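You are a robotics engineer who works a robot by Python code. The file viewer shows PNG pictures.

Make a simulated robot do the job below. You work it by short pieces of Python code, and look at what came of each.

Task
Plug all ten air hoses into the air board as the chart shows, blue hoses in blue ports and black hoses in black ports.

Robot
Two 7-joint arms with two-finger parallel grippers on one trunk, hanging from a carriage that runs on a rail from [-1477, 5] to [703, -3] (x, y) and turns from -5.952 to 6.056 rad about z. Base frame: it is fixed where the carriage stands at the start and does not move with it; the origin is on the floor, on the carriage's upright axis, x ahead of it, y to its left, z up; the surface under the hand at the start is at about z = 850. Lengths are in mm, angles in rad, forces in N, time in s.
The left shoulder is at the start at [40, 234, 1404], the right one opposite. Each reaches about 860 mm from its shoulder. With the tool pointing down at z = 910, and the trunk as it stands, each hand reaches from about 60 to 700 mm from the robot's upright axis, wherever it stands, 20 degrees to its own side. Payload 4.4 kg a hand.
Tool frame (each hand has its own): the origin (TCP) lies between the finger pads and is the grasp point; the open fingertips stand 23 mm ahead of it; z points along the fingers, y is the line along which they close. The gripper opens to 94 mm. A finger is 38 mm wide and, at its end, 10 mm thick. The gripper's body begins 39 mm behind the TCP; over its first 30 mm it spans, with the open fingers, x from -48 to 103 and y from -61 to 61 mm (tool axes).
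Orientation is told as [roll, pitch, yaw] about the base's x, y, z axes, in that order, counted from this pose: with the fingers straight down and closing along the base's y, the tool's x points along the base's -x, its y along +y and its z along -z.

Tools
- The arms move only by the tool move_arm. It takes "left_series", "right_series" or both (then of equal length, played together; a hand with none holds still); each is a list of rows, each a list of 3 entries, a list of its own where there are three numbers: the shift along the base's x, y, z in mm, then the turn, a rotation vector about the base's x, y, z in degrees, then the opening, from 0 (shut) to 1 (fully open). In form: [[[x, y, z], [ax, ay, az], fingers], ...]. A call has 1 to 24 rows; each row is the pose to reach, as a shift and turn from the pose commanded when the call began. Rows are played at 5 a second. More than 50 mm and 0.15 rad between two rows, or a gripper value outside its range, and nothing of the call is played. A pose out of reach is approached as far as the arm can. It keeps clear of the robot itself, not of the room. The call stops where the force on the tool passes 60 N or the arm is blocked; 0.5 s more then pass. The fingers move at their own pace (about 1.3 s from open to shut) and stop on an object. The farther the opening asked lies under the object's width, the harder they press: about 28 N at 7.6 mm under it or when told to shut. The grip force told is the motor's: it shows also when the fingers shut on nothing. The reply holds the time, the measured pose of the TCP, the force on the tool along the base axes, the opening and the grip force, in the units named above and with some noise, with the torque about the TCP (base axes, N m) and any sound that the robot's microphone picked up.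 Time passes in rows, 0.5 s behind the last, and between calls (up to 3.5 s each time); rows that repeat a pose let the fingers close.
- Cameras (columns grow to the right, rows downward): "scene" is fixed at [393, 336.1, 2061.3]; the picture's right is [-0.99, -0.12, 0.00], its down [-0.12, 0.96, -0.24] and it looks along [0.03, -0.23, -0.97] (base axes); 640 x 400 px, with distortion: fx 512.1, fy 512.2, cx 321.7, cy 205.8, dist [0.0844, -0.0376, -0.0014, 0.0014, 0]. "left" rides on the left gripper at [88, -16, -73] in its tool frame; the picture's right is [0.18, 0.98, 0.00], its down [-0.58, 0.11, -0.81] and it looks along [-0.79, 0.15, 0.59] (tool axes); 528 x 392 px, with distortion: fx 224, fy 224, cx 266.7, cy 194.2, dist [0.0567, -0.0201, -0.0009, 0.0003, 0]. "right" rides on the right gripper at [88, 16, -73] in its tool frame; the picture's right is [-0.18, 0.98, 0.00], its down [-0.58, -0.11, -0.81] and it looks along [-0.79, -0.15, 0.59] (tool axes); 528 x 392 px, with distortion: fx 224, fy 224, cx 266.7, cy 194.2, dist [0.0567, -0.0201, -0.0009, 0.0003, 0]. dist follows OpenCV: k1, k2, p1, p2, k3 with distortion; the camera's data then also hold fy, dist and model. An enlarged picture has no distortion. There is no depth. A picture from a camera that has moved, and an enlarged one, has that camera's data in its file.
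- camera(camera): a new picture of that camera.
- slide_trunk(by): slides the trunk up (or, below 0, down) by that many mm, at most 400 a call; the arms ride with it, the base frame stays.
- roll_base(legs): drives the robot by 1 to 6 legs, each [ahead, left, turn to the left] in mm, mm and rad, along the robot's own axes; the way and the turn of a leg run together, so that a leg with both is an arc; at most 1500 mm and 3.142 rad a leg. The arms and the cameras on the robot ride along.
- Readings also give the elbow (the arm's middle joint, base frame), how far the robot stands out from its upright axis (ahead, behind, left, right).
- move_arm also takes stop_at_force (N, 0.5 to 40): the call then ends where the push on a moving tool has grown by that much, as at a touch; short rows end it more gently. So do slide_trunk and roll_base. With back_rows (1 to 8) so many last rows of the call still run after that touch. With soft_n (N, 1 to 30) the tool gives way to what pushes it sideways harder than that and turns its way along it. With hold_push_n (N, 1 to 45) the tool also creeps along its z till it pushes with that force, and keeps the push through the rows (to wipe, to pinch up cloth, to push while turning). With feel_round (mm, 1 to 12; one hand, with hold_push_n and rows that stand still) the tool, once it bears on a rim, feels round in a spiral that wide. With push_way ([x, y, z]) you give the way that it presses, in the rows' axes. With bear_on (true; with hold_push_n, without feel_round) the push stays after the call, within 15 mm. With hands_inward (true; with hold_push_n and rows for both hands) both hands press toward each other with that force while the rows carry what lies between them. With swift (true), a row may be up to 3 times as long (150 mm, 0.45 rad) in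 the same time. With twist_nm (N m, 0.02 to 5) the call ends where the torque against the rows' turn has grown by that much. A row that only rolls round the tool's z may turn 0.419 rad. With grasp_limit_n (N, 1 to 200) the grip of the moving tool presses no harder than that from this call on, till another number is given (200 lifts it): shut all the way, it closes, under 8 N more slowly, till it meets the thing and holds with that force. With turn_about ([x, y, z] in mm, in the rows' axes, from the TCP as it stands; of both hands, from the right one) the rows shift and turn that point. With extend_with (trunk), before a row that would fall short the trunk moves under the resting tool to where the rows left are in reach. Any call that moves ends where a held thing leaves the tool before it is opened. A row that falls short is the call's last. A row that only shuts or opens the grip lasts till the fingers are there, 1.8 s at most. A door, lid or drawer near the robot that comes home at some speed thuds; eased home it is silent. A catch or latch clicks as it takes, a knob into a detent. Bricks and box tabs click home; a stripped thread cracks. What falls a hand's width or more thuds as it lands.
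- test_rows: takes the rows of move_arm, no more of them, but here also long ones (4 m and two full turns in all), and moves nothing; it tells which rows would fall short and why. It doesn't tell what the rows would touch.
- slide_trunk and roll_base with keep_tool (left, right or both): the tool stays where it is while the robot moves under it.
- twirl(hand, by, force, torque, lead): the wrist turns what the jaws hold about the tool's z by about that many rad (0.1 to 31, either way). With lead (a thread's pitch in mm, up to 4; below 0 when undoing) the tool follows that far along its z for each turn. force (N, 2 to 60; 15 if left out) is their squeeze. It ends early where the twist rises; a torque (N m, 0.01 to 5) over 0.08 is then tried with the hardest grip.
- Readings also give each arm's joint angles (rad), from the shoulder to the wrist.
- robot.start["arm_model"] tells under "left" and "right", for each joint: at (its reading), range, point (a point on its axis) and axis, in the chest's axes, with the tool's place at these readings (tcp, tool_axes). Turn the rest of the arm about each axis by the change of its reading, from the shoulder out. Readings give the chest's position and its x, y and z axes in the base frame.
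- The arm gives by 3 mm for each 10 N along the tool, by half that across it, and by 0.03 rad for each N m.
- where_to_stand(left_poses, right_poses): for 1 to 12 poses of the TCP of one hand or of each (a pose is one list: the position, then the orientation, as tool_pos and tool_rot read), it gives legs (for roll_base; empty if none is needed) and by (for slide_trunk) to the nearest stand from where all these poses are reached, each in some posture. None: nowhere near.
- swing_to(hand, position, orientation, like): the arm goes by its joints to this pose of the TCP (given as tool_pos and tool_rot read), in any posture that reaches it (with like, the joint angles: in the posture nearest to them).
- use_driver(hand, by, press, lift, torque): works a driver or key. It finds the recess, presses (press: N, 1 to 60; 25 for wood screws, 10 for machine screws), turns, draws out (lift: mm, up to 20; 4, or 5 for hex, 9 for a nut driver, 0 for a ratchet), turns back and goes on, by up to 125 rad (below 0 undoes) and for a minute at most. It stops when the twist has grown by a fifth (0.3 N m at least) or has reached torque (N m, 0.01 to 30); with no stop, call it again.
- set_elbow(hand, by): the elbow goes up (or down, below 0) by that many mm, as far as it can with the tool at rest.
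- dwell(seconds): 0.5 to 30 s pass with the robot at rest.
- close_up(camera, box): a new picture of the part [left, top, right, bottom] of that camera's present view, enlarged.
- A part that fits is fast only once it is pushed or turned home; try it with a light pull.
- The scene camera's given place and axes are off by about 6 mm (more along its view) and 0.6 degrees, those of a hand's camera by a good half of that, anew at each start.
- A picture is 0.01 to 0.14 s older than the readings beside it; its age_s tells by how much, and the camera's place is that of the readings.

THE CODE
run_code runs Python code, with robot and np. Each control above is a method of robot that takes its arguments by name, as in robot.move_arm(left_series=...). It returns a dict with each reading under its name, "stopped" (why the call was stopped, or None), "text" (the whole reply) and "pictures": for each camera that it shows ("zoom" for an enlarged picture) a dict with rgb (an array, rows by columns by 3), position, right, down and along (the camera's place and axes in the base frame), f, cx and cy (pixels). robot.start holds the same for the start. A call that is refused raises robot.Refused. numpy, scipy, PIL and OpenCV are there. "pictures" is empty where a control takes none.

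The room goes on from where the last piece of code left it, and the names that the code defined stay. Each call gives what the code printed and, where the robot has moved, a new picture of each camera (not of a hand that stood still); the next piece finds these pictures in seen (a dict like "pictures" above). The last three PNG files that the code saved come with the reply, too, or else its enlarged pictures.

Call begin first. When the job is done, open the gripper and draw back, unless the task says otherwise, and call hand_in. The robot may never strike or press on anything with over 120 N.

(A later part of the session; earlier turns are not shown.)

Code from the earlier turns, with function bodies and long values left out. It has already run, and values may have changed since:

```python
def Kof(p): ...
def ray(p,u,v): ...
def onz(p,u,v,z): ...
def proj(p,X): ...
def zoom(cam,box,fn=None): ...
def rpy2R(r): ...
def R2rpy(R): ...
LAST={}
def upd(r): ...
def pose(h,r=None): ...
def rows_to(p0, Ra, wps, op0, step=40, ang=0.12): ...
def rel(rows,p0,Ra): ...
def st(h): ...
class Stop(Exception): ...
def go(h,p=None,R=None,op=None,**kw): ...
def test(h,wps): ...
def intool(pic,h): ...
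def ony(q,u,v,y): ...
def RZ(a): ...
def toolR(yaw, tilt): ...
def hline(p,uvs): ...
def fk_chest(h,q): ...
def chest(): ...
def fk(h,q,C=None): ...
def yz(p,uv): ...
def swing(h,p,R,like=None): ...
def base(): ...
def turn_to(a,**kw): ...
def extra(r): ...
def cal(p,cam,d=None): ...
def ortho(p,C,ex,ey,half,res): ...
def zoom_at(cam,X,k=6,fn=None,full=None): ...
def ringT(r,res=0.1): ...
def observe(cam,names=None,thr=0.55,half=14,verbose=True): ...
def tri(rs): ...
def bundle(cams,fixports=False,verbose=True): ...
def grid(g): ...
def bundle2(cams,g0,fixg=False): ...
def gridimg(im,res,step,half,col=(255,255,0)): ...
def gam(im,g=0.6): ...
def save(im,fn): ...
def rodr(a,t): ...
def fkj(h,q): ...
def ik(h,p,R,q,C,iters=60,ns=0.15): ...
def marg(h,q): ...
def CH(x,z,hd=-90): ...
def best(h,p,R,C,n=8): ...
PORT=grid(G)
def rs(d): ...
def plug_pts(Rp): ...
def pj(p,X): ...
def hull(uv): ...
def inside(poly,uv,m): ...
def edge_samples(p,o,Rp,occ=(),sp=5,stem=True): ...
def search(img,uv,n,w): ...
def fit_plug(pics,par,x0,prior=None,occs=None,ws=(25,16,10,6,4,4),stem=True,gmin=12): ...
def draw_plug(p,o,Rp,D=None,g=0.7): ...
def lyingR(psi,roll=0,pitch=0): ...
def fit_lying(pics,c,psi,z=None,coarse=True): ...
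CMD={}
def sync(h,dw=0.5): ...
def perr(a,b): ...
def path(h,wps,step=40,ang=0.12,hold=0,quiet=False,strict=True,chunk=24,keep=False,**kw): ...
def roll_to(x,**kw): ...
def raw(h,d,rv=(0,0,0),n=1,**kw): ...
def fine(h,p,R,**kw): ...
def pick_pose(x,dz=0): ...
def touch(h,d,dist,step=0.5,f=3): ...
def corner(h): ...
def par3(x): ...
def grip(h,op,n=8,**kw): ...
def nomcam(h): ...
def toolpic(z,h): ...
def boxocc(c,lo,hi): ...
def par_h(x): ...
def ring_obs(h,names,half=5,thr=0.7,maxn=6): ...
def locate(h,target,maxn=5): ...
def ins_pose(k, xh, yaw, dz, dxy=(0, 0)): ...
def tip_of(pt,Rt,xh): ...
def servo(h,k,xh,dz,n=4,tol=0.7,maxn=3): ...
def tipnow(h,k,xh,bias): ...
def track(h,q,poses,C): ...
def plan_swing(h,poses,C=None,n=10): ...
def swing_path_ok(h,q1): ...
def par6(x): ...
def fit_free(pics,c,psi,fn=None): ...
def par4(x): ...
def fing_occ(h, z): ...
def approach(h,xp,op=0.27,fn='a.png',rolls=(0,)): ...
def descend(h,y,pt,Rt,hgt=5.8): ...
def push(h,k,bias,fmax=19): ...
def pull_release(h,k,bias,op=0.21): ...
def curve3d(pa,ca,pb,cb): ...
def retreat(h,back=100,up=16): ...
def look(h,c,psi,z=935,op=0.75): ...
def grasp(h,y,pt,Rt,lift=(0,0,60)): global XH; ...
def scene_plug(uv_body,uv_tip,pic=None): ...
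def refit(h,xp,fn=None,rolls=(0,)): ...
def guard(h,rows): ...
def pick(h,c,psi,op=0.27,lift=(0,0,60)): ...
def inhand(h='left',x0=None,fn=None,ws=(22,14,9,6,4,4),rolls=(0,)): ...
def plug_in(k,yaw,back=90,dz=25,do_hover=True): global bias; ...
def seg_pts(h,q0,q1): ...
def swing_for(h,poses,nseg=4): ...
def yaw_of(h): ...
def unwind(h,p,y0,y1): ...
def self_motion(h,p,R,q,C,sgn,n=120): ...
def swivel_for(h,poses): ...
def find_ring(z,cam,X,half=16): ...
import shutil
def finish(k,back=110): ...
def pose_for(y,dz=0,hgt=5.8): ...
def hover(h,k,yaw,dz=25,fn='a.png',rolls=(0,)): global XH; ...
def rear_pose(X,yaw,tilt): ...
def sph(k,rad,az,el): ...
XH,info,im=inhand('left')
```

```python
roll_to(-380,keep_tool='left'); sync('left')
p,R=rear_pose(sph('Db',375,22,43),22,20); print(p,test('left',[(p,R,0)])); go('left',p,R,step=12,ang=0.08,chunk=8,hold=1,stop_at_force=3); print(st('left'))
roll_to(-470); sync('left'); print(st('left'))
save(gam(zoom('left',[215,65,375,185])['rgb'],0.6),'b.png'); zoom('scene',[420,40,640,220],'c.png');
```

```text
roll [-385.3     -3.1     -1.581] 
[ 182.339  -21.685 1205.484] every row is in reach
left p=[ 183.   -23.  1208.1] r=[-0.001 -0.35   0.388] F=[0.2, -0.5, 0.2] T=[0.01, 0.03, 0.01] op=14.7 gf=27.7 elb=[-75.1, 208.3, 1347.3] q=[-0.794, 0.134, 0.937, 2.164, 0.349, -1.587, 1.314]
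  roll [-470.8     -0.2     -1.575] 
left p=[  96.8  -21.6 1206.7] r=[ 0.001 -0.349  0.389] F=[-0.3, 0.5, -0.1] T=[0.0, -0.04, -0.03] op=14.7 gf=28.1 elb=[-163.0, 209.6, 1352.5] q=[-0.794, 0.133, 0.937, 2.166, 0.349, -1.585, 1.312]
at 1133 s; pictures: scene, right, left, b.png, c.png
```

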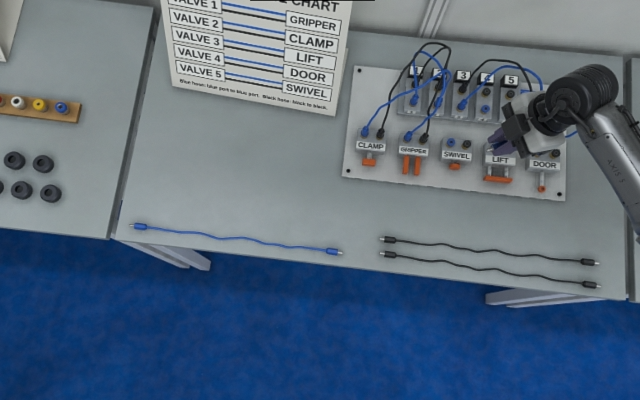

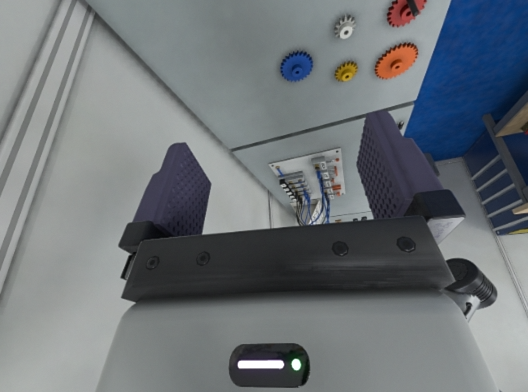

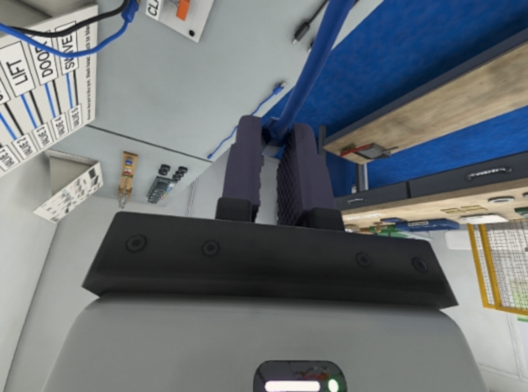

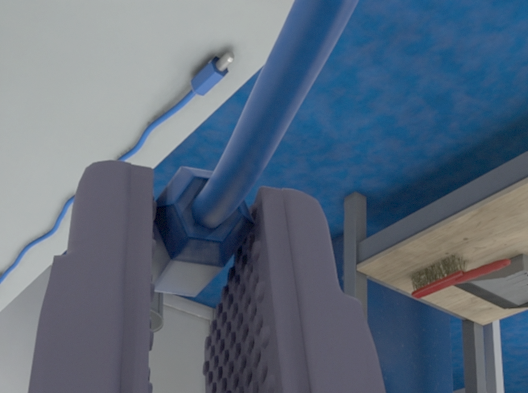

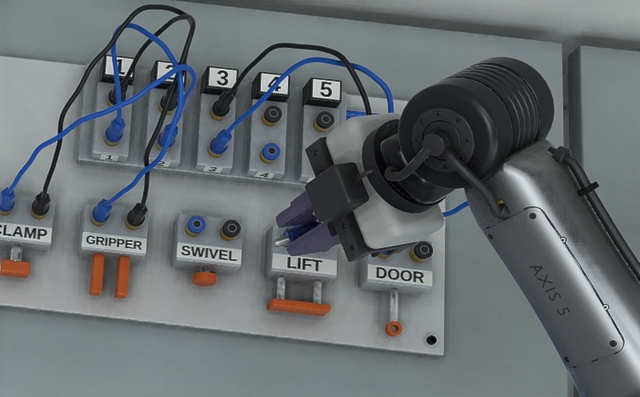

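```python
roll_to(-510); sync('left')
W=[([30,-110,1205],toolR(-10,5),None),([0,-190,1195],toolR(-50,-8),None),([-25,-245,1170],toolR(-100,-25),None),([-45,-265,1110],toolR(-150,-48),None)]
print(test('left',W))
for i,w in enumerate(W):
    path('left',[w],step=15,ang=0.08,chunk=6,hold=1); print(st('left'))
    if i==1: save(robot.camera(camera='left')['pictures']['left']['rgb'],'b.png')
zoom('scene',[420,20,640,200],'c.png');
```

```text
roll [-509.1      2.6     -1.575] 
every row is in reach
left p=[  29.8 -110.8 1204.1] r=[ 0.003 -0.082 -0.176] F=[0.5, -0.3, 0.0] T=[0.0, -0.02, 0.01] op=14.7 gf=28.1 elb=[-131.3, 183.9, 1356.1] q=[-0.761, 0.337, 0.796, 2.133, 0.654, -1.628, 0.986]
left p=[  -0.6 -191.2 1193.9] r=[-0.003  0.143 -0.873] F=[0.2, -0.8, -0.4] T=[-0.05, 0.03, -0.04] op=14.7 gf=28.2 elb=[-42.8, 112.3, 1370.2] q=[-0.637, 0.627, 0.52, 2.012, 0.866, -1.71, 0.593]
left p=[ -23.8 -243.8 1170.8] r=[ 0.001  0.435 -1.74 ] F=[0.2, -0.1, 0.4] T=[0.03, 0.03, 0.0] op=14.7 gf=27.9 elb=[36.3, -8.9, 1415.5] q=[-0.297, 0.99, -0.127, 1.841, 0.949, -1.766, 0.138]
left p=[ -42.9 -265.5 1110.8] r=[ 0.002  0.837 -2.613] F=[-0.2, -0.8, -0.7] T=[0.0, -0.01, -0.02] op=14.7 gf=28.4 elb=[1.1, -82.4, 1372.4] q=[0.082, 0.901, -0.785, 1.693, 0.41, -1.918, -0.401]
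at 1147 s; pictures: scene, right, left, b.png, c.png
```

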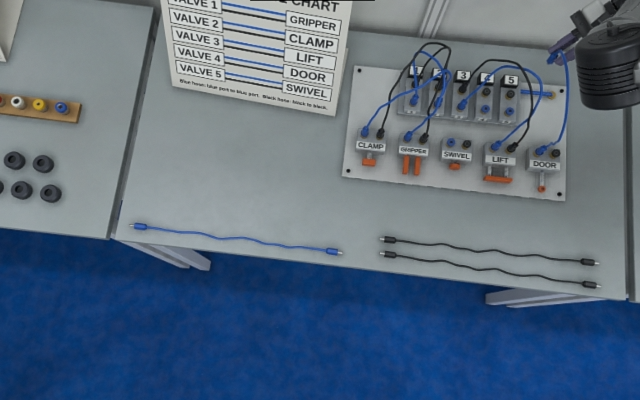

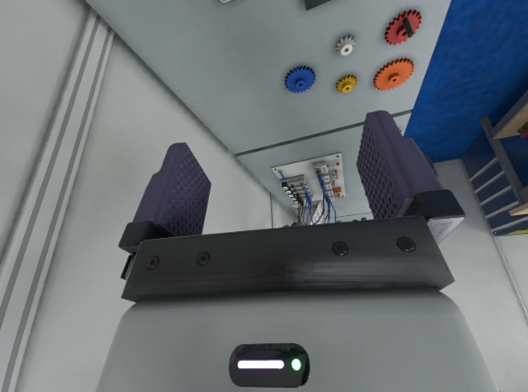

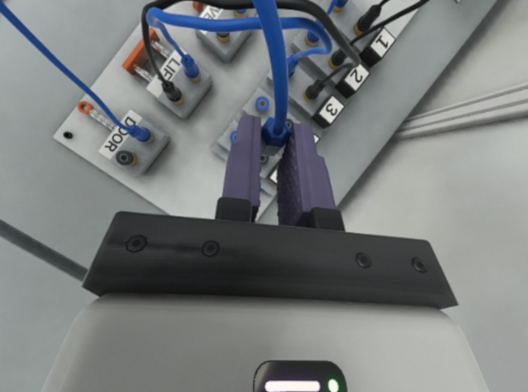

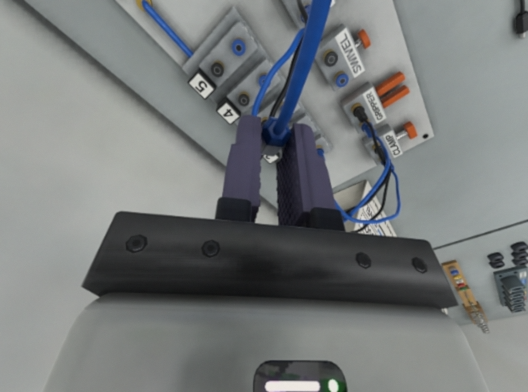

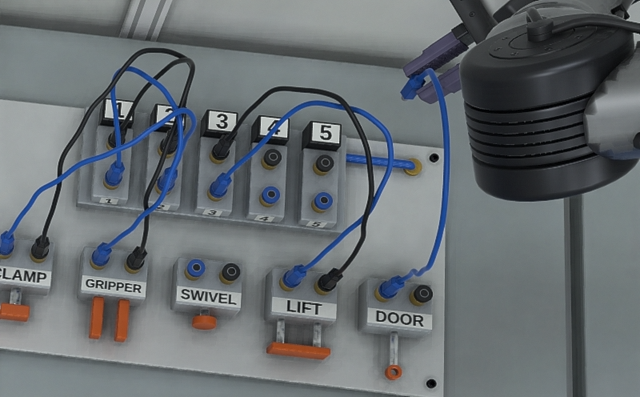

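```python
p,R=ins_pose('4b',XH,200,30)
go('left',[-45,-262,985],toolR(202,-55),step=15,ang=0.08,chunk=6,hold=1,stop_at_force=4); print(st('left'))
go('left',p+[-15,-6,0],R,step=12,hold=1,stop_at_force=4,chunk=8); print(st('left'))
hover('left','4b',200,dz=20); off,bias=servo('left','4b',XH,4); print(st('left'))
zoom('scene',[420,20,640,200],'c.png');
```

```text
left p=[ -45.  -262.8  985. ] r=[-0.009  0.958 -2.767] F=[-0.1, -0.4, -0.2] T=[0.01, -0.01, 0.03] op=14.7 gf=27.8 elb=[-73.1, -109.6, 1314.8] q=[0.169, 0.646, -0.974, 1.169, 0.169, -1.665, -0.475]
left p=[   9.4 -239.5  962.6] r=[ 0.002  0.948 -2.794] F=[1.0, -1.5, -0.7] T=[0.0, 0.01, -0.01] op=14.7 gf=28.1 elb=[-58.3, -98.7, 1321.6] q=[0.134, 0.682, -0.977, 1.058, 0.154, -1.482, -0.492]
  inhand [-0.1   6.91  6.76  0.05 -0.65 -0.97] {'n': 42, 'tot': 42, 'inl': 0.9523809523809523}
  locate ['Sk'] d [ 0.1 -0.7 -0.3] [-0.02  0.   -0.01] res 0.0
  tip off [-0.14 -0.16 17.15] lean [ 0.2 -0.1]
  locate ['Sk'] d [ 1.2 -1.6 -0.2] [-0.03 -0.02 -0.03] res 0.0
  tip off [-0.2  -0.41  4.73] lean [0.1 0. ]
left p=[  24.1 -232.7  939.3] r=[ 0.024  0.96  -2.774] F=[0.9, -0.9, 0.3] T=[0.0, 0.01, 0.0] op=14.7 gf=28.3 elb=[-80.1, -104.6, 1308.7] q=[0.155, 0.621, -0.988, 0.878, 0.126, -1.37, -0.49]
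at 1158 s; pictures: scene, left, a.png, c.png
```

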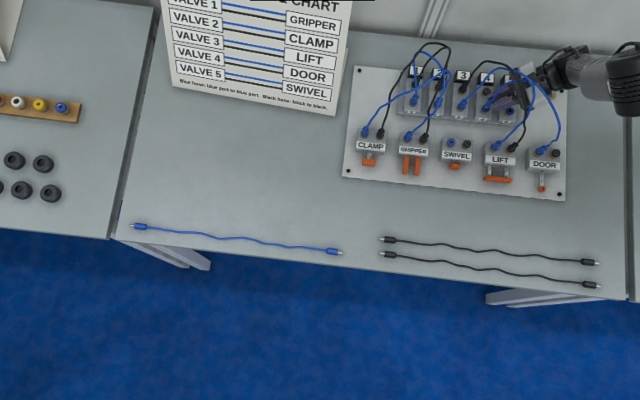

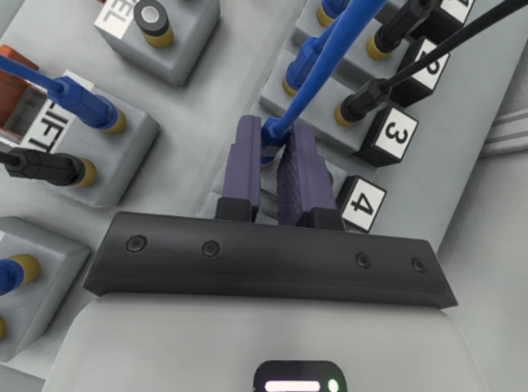

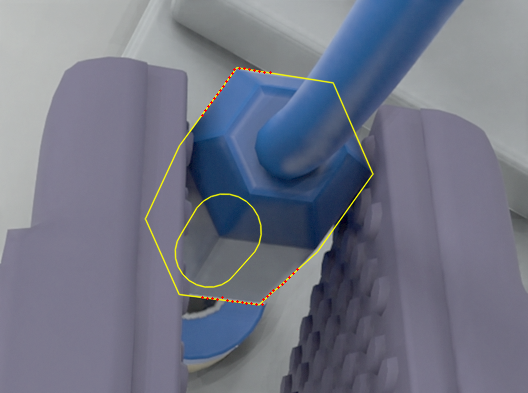

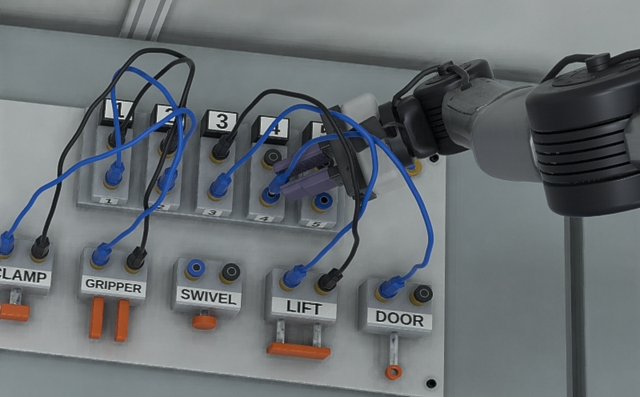

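```python
def slide_out(d2,b1=45):
    p,R=CMD['left']; b=-R[:,2]*[1,1,0]; b/=np.linalg.norm(b)
    go('left',p+b*6+[0,0,16],R,step=4,stop_at_force=8); go('left',p+b*b1+[0,0,17],R,step=10,stop_at_force=4)
    go('left',p+b*b1+[d2[0],d2[1],18],R,step=10,hold=2,stop_at_force=3); print(st('left'))
finish('4b',back=0)
slide_out((-120,-35),60)
zoom('scene',[420,20,640,200],'c.png');
```

```text
push 0.7:1 -0.7:3 -1.9:4 -4.5:3 -4.2:6 -5.5:10 -5.7:11 -9.4:10 <heard: snap> -10.3:9 -10.4:11 -10.6:17 -11.0:22 | end [ -0.6  -0.8 -11. ] [-3.8  1.2 21.6]
  pull [ -0.6  -0.8 -11. ] -> [ -0.9  -0.  -10.7] [2.7, -2.3, -6.2]
left p=[-155.6 -289.   940.3] r=[ 0.024  0.965 -2.774] F=[0.7, -0.2, 0.7] T=[0.01, -0.01, -0.01] op=19.5 gf=0.1 elb=[-170.2, -141.7, 1277.2] q=[0.248, 0.353, -1.012, 0.894, 0.047, -1.656, -0.431]
at 1184 s; pictures: scene, left, c.png
```

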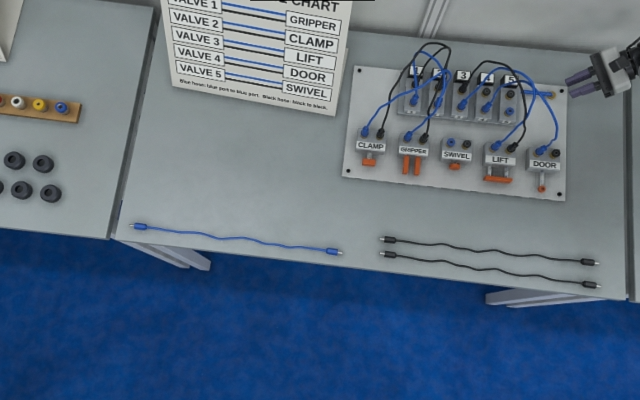

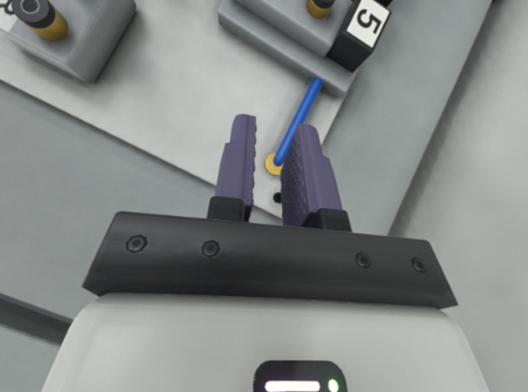

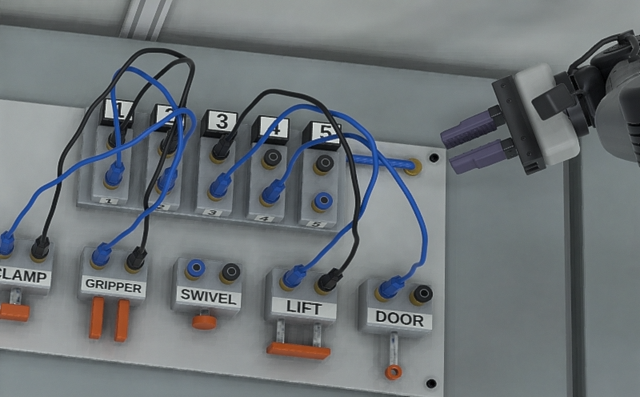

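```python
path('left',[([-220,-250,1000],toolR(195,-50),None),([-260,-100,1050],toolR(185,-20),0.75),([-220,60,1010],toolR(181,0),0.75)],step=25,chunk=8,hold=1); print(st('left'))
roll_to(-560); sync('left')
pick('left',[-218.8,113.4],181); shutil.copy('a.png','b.png')
W=[([-240,50,980],toolR(185,20),None),([-220,-40,1010],toolR(184,-10),None),([-180,-110,1000],toolR(180,-45),None),(ins_pose('Dk',XH,178,50)[0]+[-10,0,0],toolR(178,-55),None)]
print(test('left',W))
for w in W: path('left',[w],step=20,ang=0.08,chunk=8,hold=1)
print(st('left'))
hover('left','Dk',178); off,bias=servo('left','Dk',XH,4)
zoom('scene',[340,80,640,290],'c.png');
```

```text
left p=[-218.6   60.2 1011.2] r=[-0.002  0.003 -3.127] F=[-0.2, 0.5, 0.1] T=[-0.02, 0.01, 0.01] op=70.4 gf=0.1 elb=[13.6, 64.7, 1404.4] q=[-0.489, 0.951, -1.211, 1.887, -0.243, -0.881, -0.035]
  roll [-563.       2.6     -1.574] 
  look [-218.5  113.9  180.4] {'n': 83, 'tot': 92, 'inl': 0.8152173913043478}
  refit [-219.6  114.6  855.   180.    -2. ] {'n': 77, 'tot': 78, 'inl': 0.8461538461538461}
  shift [  3.   -0.2 -20.1] [-0.  -0.  -0.7]
  >> stopped in row 6 (left hand): the force on the tool changed by as much as was asked; the commanded pose now lies on the row's line, as far along as the tool got
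   [-205.9  114.1  850.8] [-0.2, 0.6, 2.0]
  grip 14.5 28.3
  inhand [ 0.18  7.1   8.62  0.93  0.58 -0.2 ] {'n': 39, 'tot': 39, 'inl': 1.0}
left p=[-196.6  113.3  939. ] r=[-0.001 -0.612  3.134] F=[0.0, 0.6, -0.5] T=[0.04, 0.0, -0.01] op=14.5 gf=28.4 elb=[-67.3, 111.8, 1393.2] q=[-0.661, 0.831, -0.829, 1.203, -0.56, 0.414, 0.091]
every row is in reach
left p=[-154.7 -131.1  983.3] r=[-0.001  0.956  3.108] F=[0.6, 0.6, 0.4] T=[0.01, 0.0, -0.05] op=14.5 gf=28.0 elb=[-88.9, -69.4, 1332.6] q=[0.098, 0.766, -1.471, 1.508, 0.014, -1.7, -0.194]
  inhand [ 0.25  6.47 10.84 -0.6  -1.9  -0.47] {'n': 41, 'tot': 42, 'inl': 0.8333333333333334}
  !! in-hand fit weak, kept the old one
  locate ['5b', '5k'] d [-0.3 -0.6  0.7] [-0.   -0.01 -0.06] res 0.02
  tip off [ 1.59  1.7  22.56] lean [0.1 0.1]
  locate ['5k'] d [-0.2  0.2 -0.4] [0.01 0.01 0.  ] res 0.0
  tip off [-0.89  1.39  4.72] lean [ 0.1 -0. ]
  locate ['5k'] d [ 0.1 -0.2  0.4] [-0.01 -0.01 -0.  ] res 0.0
  tip off [-0.11  0.28  3.82] lean [0.  0.1]
at 1216 s; pictures: scene, right, left, b.png, a.png, c.png
```

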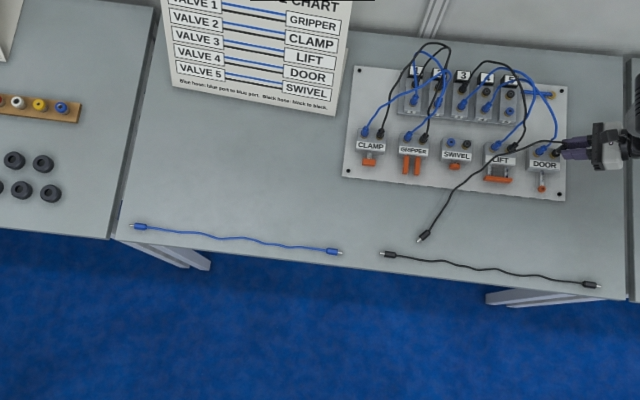

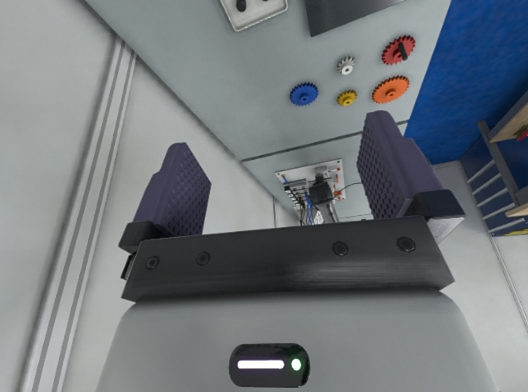

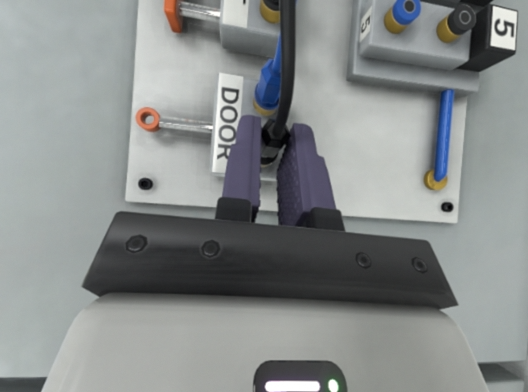

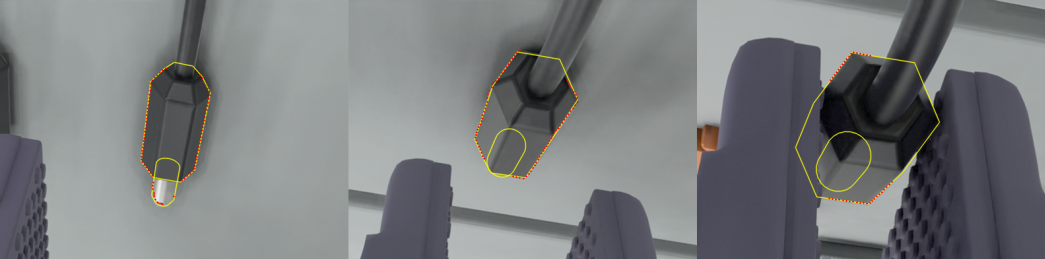

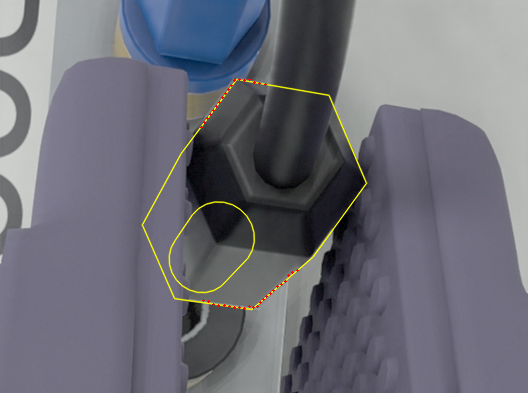

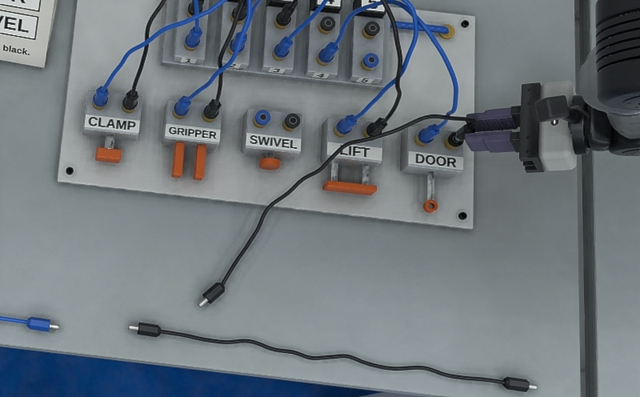

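```python
XH=np.array([0.15,6.6,10,-0.3,-1.8,-0.4])
p,R=ins_pose('Dk',XH,178,8); go('left',p,R,step=4,ang=0.04,hold=2)
x,info,im=inhand('left',x0=XH,fn='a.png')
if info['inl']>0.8: XH=x
off,bias=servo('left','Dk',XH,4)
finish('Dk',back=70); print(st('left'))
path('left',[([-230,-80,1010],toolR(180,-40),None),([-200,40,1030],toolR(190,0),0.75)],step=25,chunk=8,hold=1)
c,psi=scene_plug((213,292),(199,305),zoom('scene',[340,80,640,290],'c.png')); print(c,psi)
```

```text
inhand [ 0.56  6.44 10.95 -0.72  0.23  0.36] {'n': 40, 'tot': 40, 'inl': 0.975}
  locate ['5b', '5k'] d [ 0.3 -1.1 -0.2] [ 0.06 -0.   -0.07] res 0.02
  tip off [0.55 0.34 5.45] lean [-0.6 -2. ]
  push -0.4:-0 -2.4:1 -3.0:-0 -4.5:3 -5.0:5 -6.9:3 -8.5:8 -9.8:9 -9.2:13 -11.8:9 <heard: snap> -13.7:12 -13.7:20 | end [  0.2  -0.6 -13.7] [-2.8  0.6 19.5]
  pull [  0.2  -0.6 -13.7] -> [  0.1  -0.7 -13.6] [1.0, -1.6, -5.1]
left p=[-215.7 -123.4  940.9] r=[ 0.053  0.963 -3.138] F=[-0.1, 0.3, -0.5] T=[-0.01, -0.02, 0.03] op=19.7 gf=0.2 elb=[-153.3, -64.5, 1292.9] q=[0.07, 0.567, -1.463, 1.311, -0.051, -1.702, -0.161]
[160.892  93.269] 48.54521689087615
at 1241 s; pictures: scene, left, a.png, c.png
```

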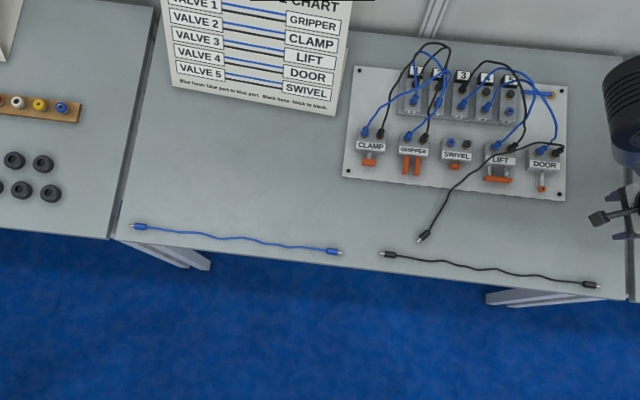

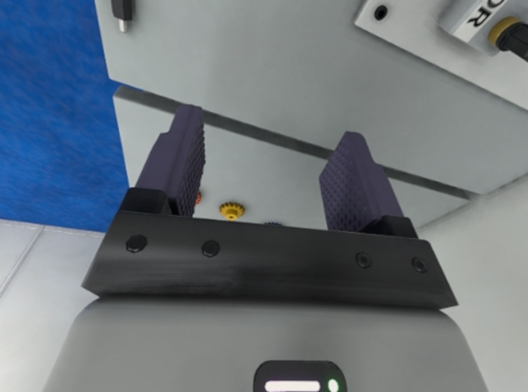

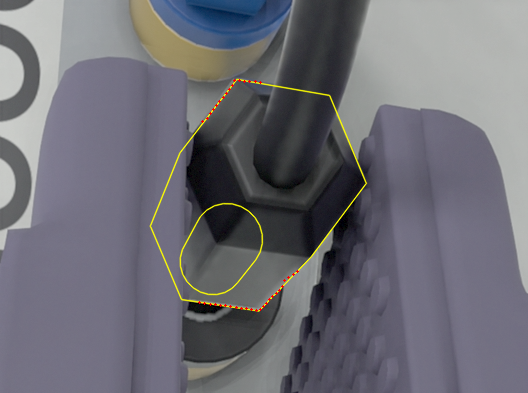

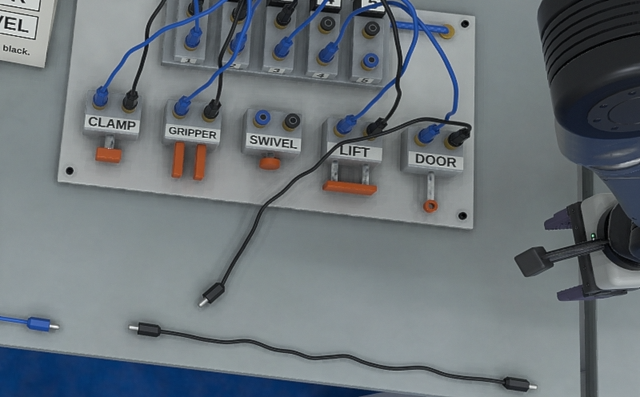

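```python
roll_to(-330); sync('left')
unwind('left',[140,70,1010],190,350)
W=[([c[0]-8,c[1]-5,990],toolR(psi,0)),([c[0]-8,c[1]-5,935],toolR(psi,0)),([c[0]-5,c[1]-3,880],toolR(psi,35)),([180,80,1080],toolR(40,35))]
swivel_for('left',W)
go('left',*W[0],step=25,chunk=8); print(st('left'))
pick('left',c,psi)
```

```text
roll [-322.2     -2.4     -1.577] 
left p=[ 139.6   69.4 1011. ] r=[ 0.003 -0.001 -0.17 ] F=[-0.3, 0.1, -0.2] T=[-0.03, -0.01, 0.0] op=70.1 gf=0.1 elb=[222.3, 120.3, 1484.3] q=[-0.997, 1.014, -0.478, 1.679, 0.061, -0.403, 2.429]
  swivel 0.06 -> 0.17 30
   left p=[ 139.6   69.1 1011.7] r=[ 0.003 -0.001 -0.172] F=[0.4, 0.2, 0.0] T=[0.05, -0.01, 0.03] op=70.1 gf=0.0 elb=[-103.5, 206.9, 1340.4] q=[-0.778, -0.105, 0.845, 1.677, 0.557, -1.112, 0.412]
left p=[153.4  88.2 989.3] r=[-0.001  0.     0.852] F=[0.3, 0.0, 0.4] T=[0.0, 0.02, -0.01] op=70.1 gf=0.1 elb=[-134.9, 145.8, 1300.2] q=[-0.555, -0.199, 1.171, 1.552, 0.471, -1.185, 1.1]
  look [162.5  94.8  46.5] {'n': 86, 'tot': 90, 'inl': 0.8333333333333334}
  refit [161.3  94.6 858.2  46.9  -0.3] {'n': 68, 'tot': 74, 'inl': 0.8378378378378378}
  shift [ -2.3   0.6 -17.6] [0.1 0.  0.3]
  >> stopped in row 6 (left hand): the force on the tool changed by as much as was asked; the commanded pose now lies on the row's line, as far along as the tool got
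   [152.3  86.8 851.2] [-0.8, -0.6, 0.8]
  grip 14.7 28.4
  inhand [ 0.33  6.93  7.52  0.09 -0.25  2.78] {'n': 36, 'tot': 44, 'inl': 0.7045454545454546}
left p=[146.7  82.2 941.2] r=[-0.002 -0.608  0.816] F=[0.2, 0.3, 0.3] T=[-0.01, 0.02, 0.0] op=14.7 gf=27.5 elb=[-109.5, 149.7, 1298.4] q=[-0.597, -0.112, 0.707, 1.395, -0.367, -0.984, 1.939]
at 1275 s; pictures: scene, right, left, a.png
```

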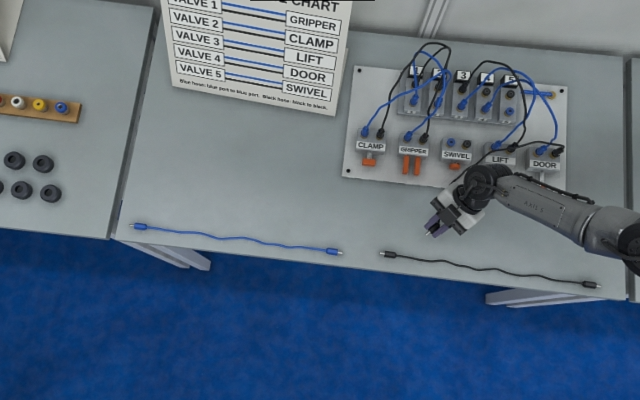

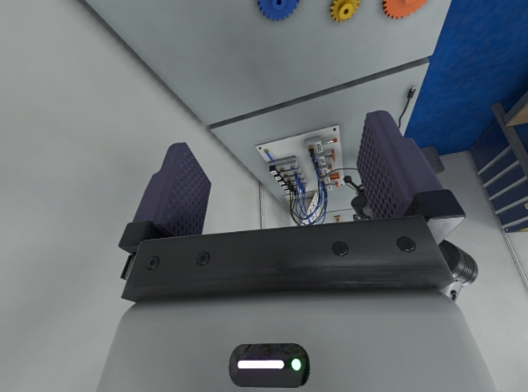

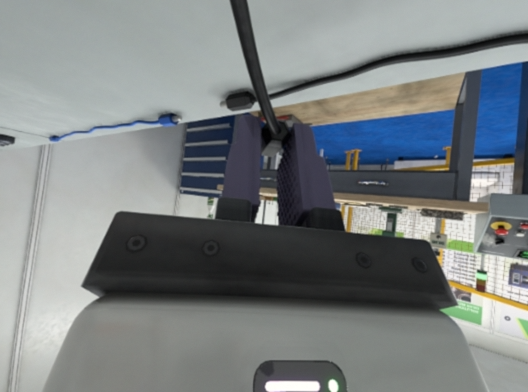

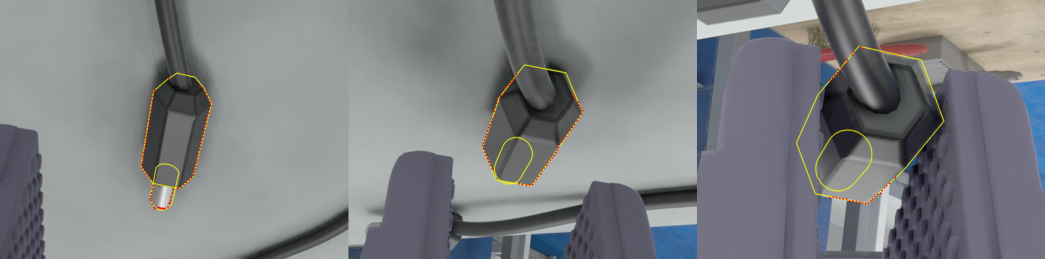

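```python
for rad,az,el,tilt in[(375,38,2,35),(388,35,16,35),(392,31,30,30)]:
    p,R=rear_pose(sph('Dk',rad,az,el),az+4,tilt); go('left',p,R,step=12,ang=0.08,chunk=8,hold=1,stop_at_force=3); print(st('left'))
x,info,im=inhand('left',x0=XH,fn='a.png')
if info['inl']>0.85: XH=x
roll_to(-420,keep_tool='left'); sync('left')
p,R=rear_pose(sph('Dk',375,24,43),24,20); print(p,test('left',[(p,R,0)])); go('left',p,R,step=12,ang=0.08,chunk=8,hold=1,stop_at_force=3); print(st('left'))
roll_to(-520); sync('left'); print(st('left'))
zoom('scene',[420,40,640,220],'c.png');
```

```text
left p=[179.  108.4 965.6] r=[-0.001 -0.609  0.735] F=[0.5, 0.4, -0.5] T=[0.0, 0.02, 0.04] op=14.7 gf=28.0 elb=[-88.9, 180.2, 1320.3] q=[-0.691, -0.059, 0.698, 1.443, -0.272, -0.948, 1.862]
left p=[ 191.4   89.1 1058.4] r=[ 0.008 -0.613  0.679] F=[0.3, -0.8, 0.4] T=[-0.01, 0.0, -0.01] op=14.7 gf=28.4 elb=[-93.9, 219.0, 1351.2] q=[-0.824, -0.073, 0.714, 1.803, -0.164, -1.164, 1.735]
left p=[ 177.1   51.2 1147. ] r=[ 0.001 -0.528  0.607] F=[0.5, 0.2, -1.0] T=[0.0, 0.01, -0.01] op=14.7 gf=28.7 elb=[-90.3, 242.6, 1379.7] q=[-0.925, -0.061, 0.721, 2.14, -0.003, -1.382, 1.648]
  inhand [ 0.17  7.    7.63 -0.02 -0.19  0.51] {'n': 42, 'tot': 44, 'inl': 0.9545454545454546}
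  roll [-420.       0.8     -1.572] 
[ 139.713  -12.739 1205.812] every row is in reach
left p=[ 139.9  -12.3 1206.8] r=[ 0.001 -0.349  0.417] F=[0.1, 0.2, -0.2] T=[0.03, -0.02, -0.02] op=14.7 gf=27.9 elb=[-94.8, 233.6, 1379.7] q=[-0.904, 0.176, 0.88, 2.182, 0.394, -1.536, 1.45]
  roll [-522.4      4.9     -1.579] 
left p=[  40.6  -11.2 1207.4] r=[ 0.001 -0.348  0.413] F=[-0.3, -0.4, -1.1] T=[0.0, -0.02, -0.01] op=14.7 gf=28.0 elb=[-197.8, 233.9, 1379.9] q=[-0.904, 0.176, 0.88, 2.182, 0.394, -1.536, 1.45]
at 1297 s; pictures: scene, right, left, a.png, c.png
```

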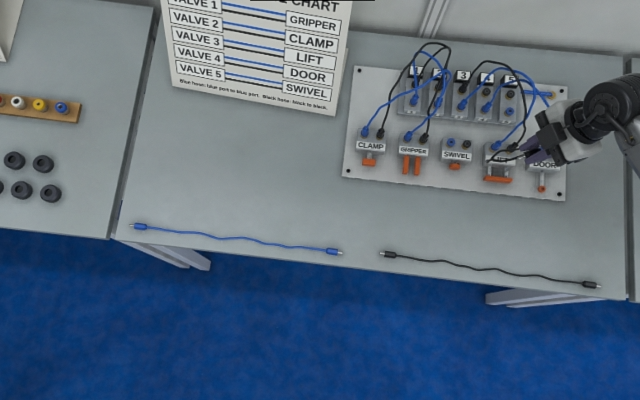

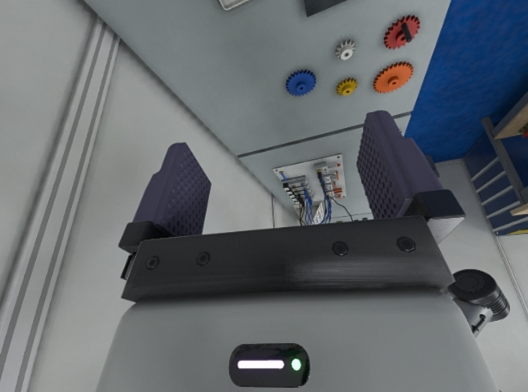

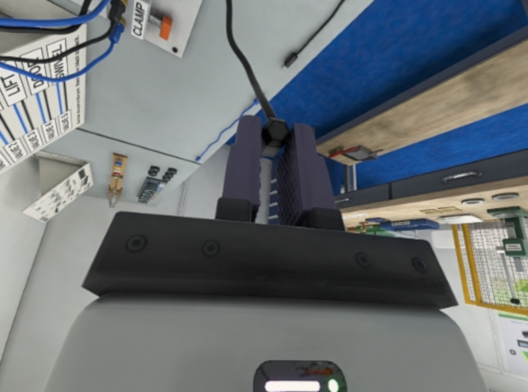

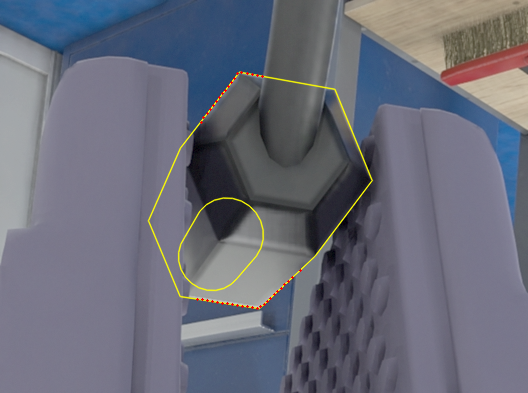

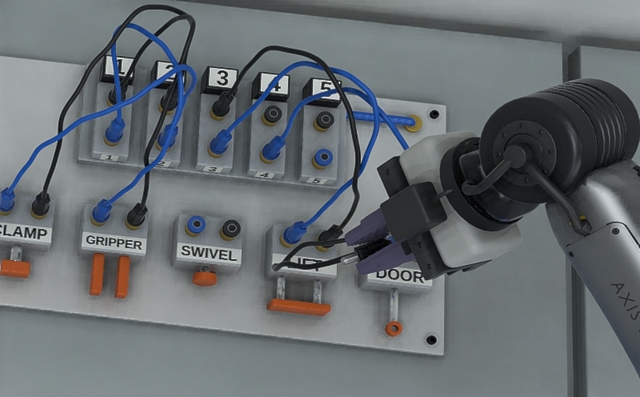

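```python
roll_to(-420); sync('left')
p,R=rear_pose(sph('Dk',392,33,28),36,32); go('left',p,R,step=12,ang=0.08,chunk=8,hold=1,stop_at_force=3); print(st('left'))
p,R=rear_pose(sph('Dk',388,42,5),44,30); go('left',p,R,step=12,ang=0.08,chunk=8,hold=1,stop_at_force=3); print(st('left'))
save(gam(zoom('left',[215,65,375,185])['rgb'],0.6),'a.png')
p,R=rear_pose(sph('Dk',320,46,3),46,10); go('left',p,R,step=12,ang=0.08,chunk=8,hold=1,stop_at_force=3); print(st('left'))
save(gam(zoom('left',[215,65,375,185])['rgb'],0.6),'b.png'); zoom_at('right',[-20,-50,1000],4,'c.png');
```

```text
roll [-422.1     -1.      -1.577] 
left p=[ 172.8   64.3 1135.9] r=[ 0.006 -0.559  0.627] F=[-0.2, -0.4, -0.3] T=[-0.01, 0.0, 0.0] op=14.7 gf=28.3 elb=[-127.5, 226.6, 1363.2] q=[-0.859, 0.086, 0.864, 1.915, 0.103, -1.328, 1.562]
left p=[169.9 136.6 986.1] r=[ 0.004 -0.53   0.763] F=[0.5, -0.6, -0.8] T=[0.0, -0.02, -0.01] op=14.7 gf=27.8 elb=[-125.5, 182.0, 1326.7] q=[-0.707, 0.093, 0.836, 1.333, 0.038, -0.92, 1.637]
left p=[109.6 111.9 962.2] r=[ 0.002 -0.18   0.8  ] F=[-0.2, -0.3, 0.6] T=[0.0, -0.03, 0.01] op=14.7 gf=27.6 elb=[-141.1, 197.7, 1333.8] q=[-0.744, 0.058, 0.801, 1.361, 0.469, -0.913, 1.438]
at 1315 s; pictures: scene, right, left, a.png, b.png, c.png
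```

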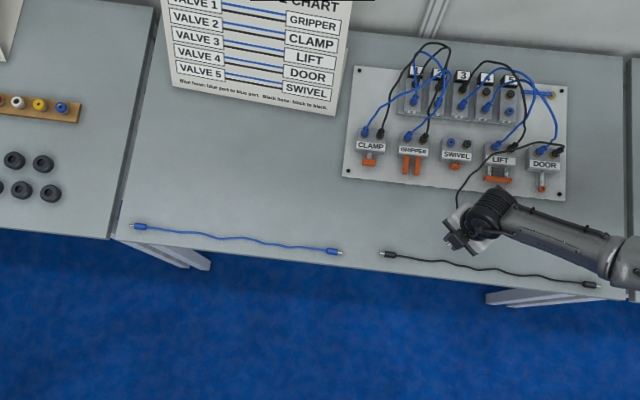

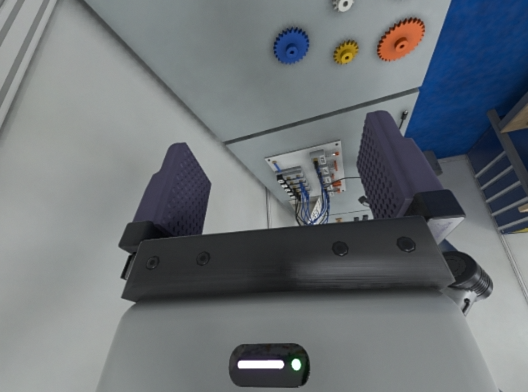

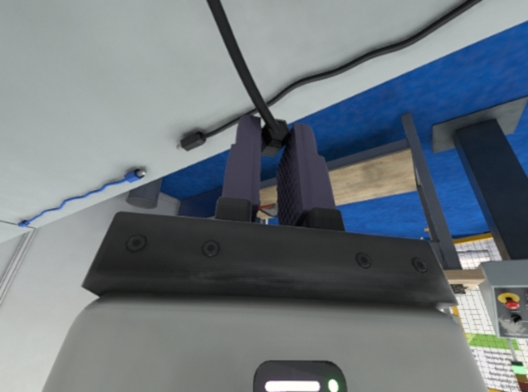

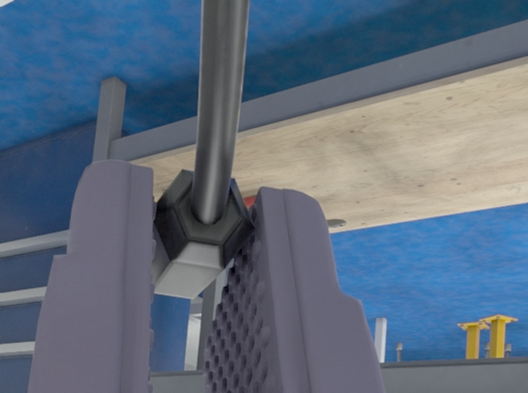

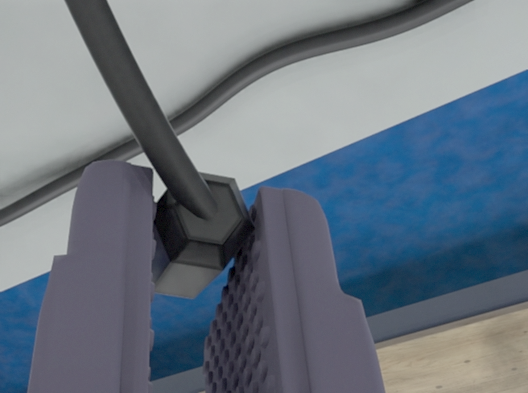

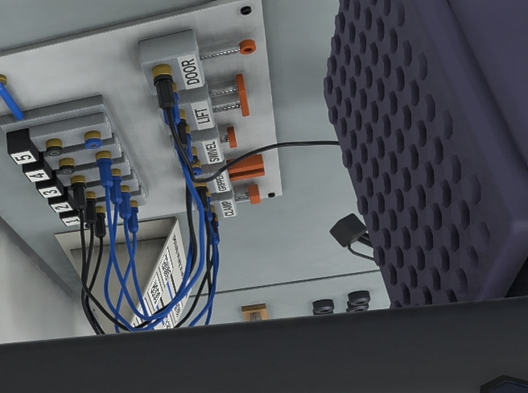

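```python
for rad,az,el,tilt in[(385,42,6,32),(395,35,25,35)]:
    p,R=rear_pose(sph('Dk',rad,az,el),az+3,tilt); go('left',p,R,step=12,ang=0.08,chunk=8,hold=1,stop_at_force=3)
roll_to(-470,keep_tool='left'); sync('left')
for rad,az,el,tilt in[(398,28,42,42),(400,24,56,50)]:
    p,R=rear_pose(sph('Dk',rad,az,el),az,tilt); print(p,test('left',[(p,R,0)])); go('left',p,R,step=12,ang=0.08,chunk=8,hold=3,stop_at_force=3); print(st('left'))
for rad in(406,412,418,424):
    p,R=rear_pose(sph('Dk',rad,24,56),24,50); go('left',p,R,step=2,hold=4); F=np.array(LAST['left_ft_force']); print(rad,F)
    if np.linalg.norm(F)>1.3: break
save(gam(zoom('left',[215,65,375,185])['rgb'],0.6),'b.png'); zoom('scene',[420,40,640,220],'c.png');
```

```text
roll [-469.       2.7     -1.577] 
[ 142.732   11.692 1220.507] every row is in reach
left p=[ 144.6   11.4 1221.1] r=[-0.003 -0.729  0.492] F=[0.4, -0.2, 0.0] T=[0.0, -0.01, -0.03] op=14.7 gf=27.9 elb=[-143.2, 221.1, 1372.0] q=[-0.862, 0.173, 0.862, 2.121, -0.019, -1.504, 1.52]
[  83.139  -37.927 1286.5  ] every row is in reach
left p=[  83.2  -36.8 1285.6] r=[ 0.003 -0.869  0.422] F=[0.0, 0.2, -0.2] T=[0.02, -0.01, 0.01] op=14.7 gf=28.1 elb=[-148.7, 214.9, 1360.0] q=[-0.838, 0.171, 0.731, 2.407, -0.253, -1.763, 1.506]
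406 [-1.   0.3 -0.1]
412 [-0.2 -0.5 -0.8]
418 [ 0.4 -0.7 -0.5]
424 [-0.3 -0.7 -0.1]
at 1345 s; pictures: scene, right, left, b.png, c.png
```

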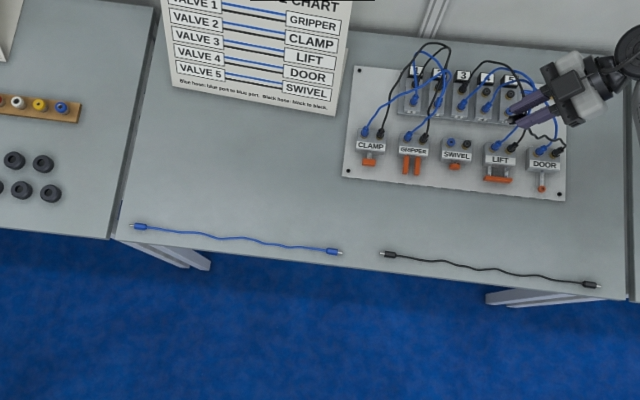

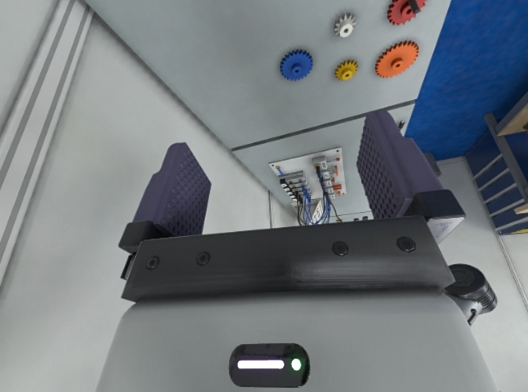

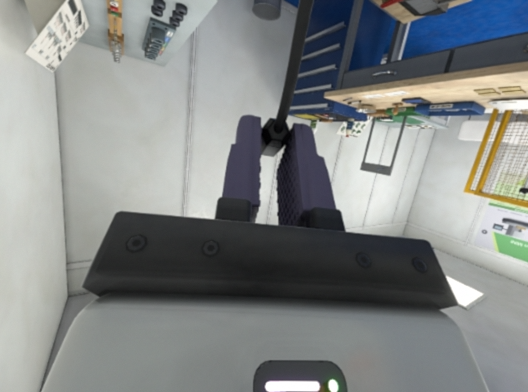

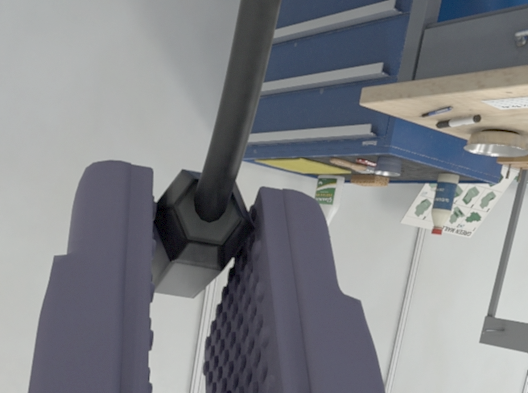

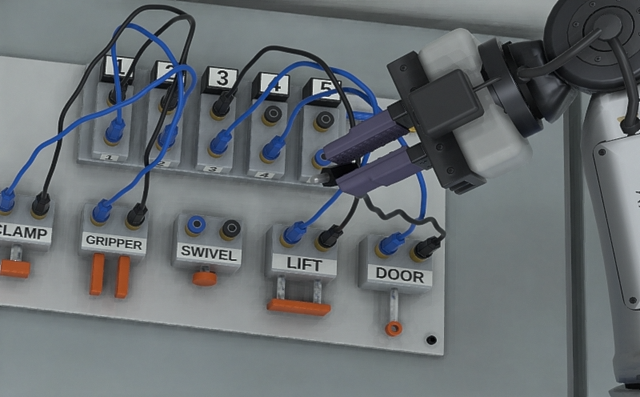

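```python
p,R=rear_pose(sph('Dk',410,24,56),24,45); go('left',p,R,step=8,hold=1)
roll_to(-570,keep_tool='left'); sync('left')
W=[rear_pose(sph('Dk',400,20,66),18,28),rear_pose(sph('Dk',355,0,73),0,12),rear_pose(sph('Dk',315,-45,70),-40,-3)]
print([w[0].round() for w in W],test('left',[(p,R,0) for p,R in W]))
ims=[]
for p,R in W:
    go('left',p,R,step=12,ang=0.08,chunk=6,hold=1); print(st('left')); ims.append(gam(zoom('left',[215,65,375,185])['rgb'],0.6)[::2,::2])
save(np.hstack(ims),'b.png'); zoom('scene',[420,20,640,200],'c.png');
```

```text
roll [-566.9      2.6     -1.576] 
[array([  40.,  -71., 1317.]), array([  -3., -130., 1287.]), array([ -32., -220., 1239.])] every row is in reach
left p=[  39.5  -70.8 1317.1] r=[ 0.002 -0.491  0.308] F=[-0.3, -0.2, 0.7] T=[-0.01, 0.01, 0.02] op=14.7 gf=28.6 elb=[-180.0, 178.1, 1356.9] q=[-0.742, 0.347, 1.044, 2.295, 0.36, -1.854, 1.295]
left p=[  -2.6 -131.4 1287.1] r=[ 0.001 -0.211 -0.006] F=[-0.2, 0.4, 1.3] T=[-0.02, 0.01, -0.06] op=14.7 gf=28.4 elb=[-151.2, 164.6, 1359.0] q=[-0.723, 0.433, 0.92, 2.26, 0.648, -1.826, 1.204]
left p=[ -32.4 -221.5 1239.4] r=[-0.003  0.05  -0.697] F=[-0.3, 0.5, 0.5] T=[-0.04, 0.0, 0.0] op=14.7 gf=27.5 elb=[-77.1, 97.0, 1388.5] q=[-0.635, 0.719, 0.593, 2.037, 0.925, -1.703, 0.805]
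at 1356 s; pictures: scene, right, left, b.png, c.png
```

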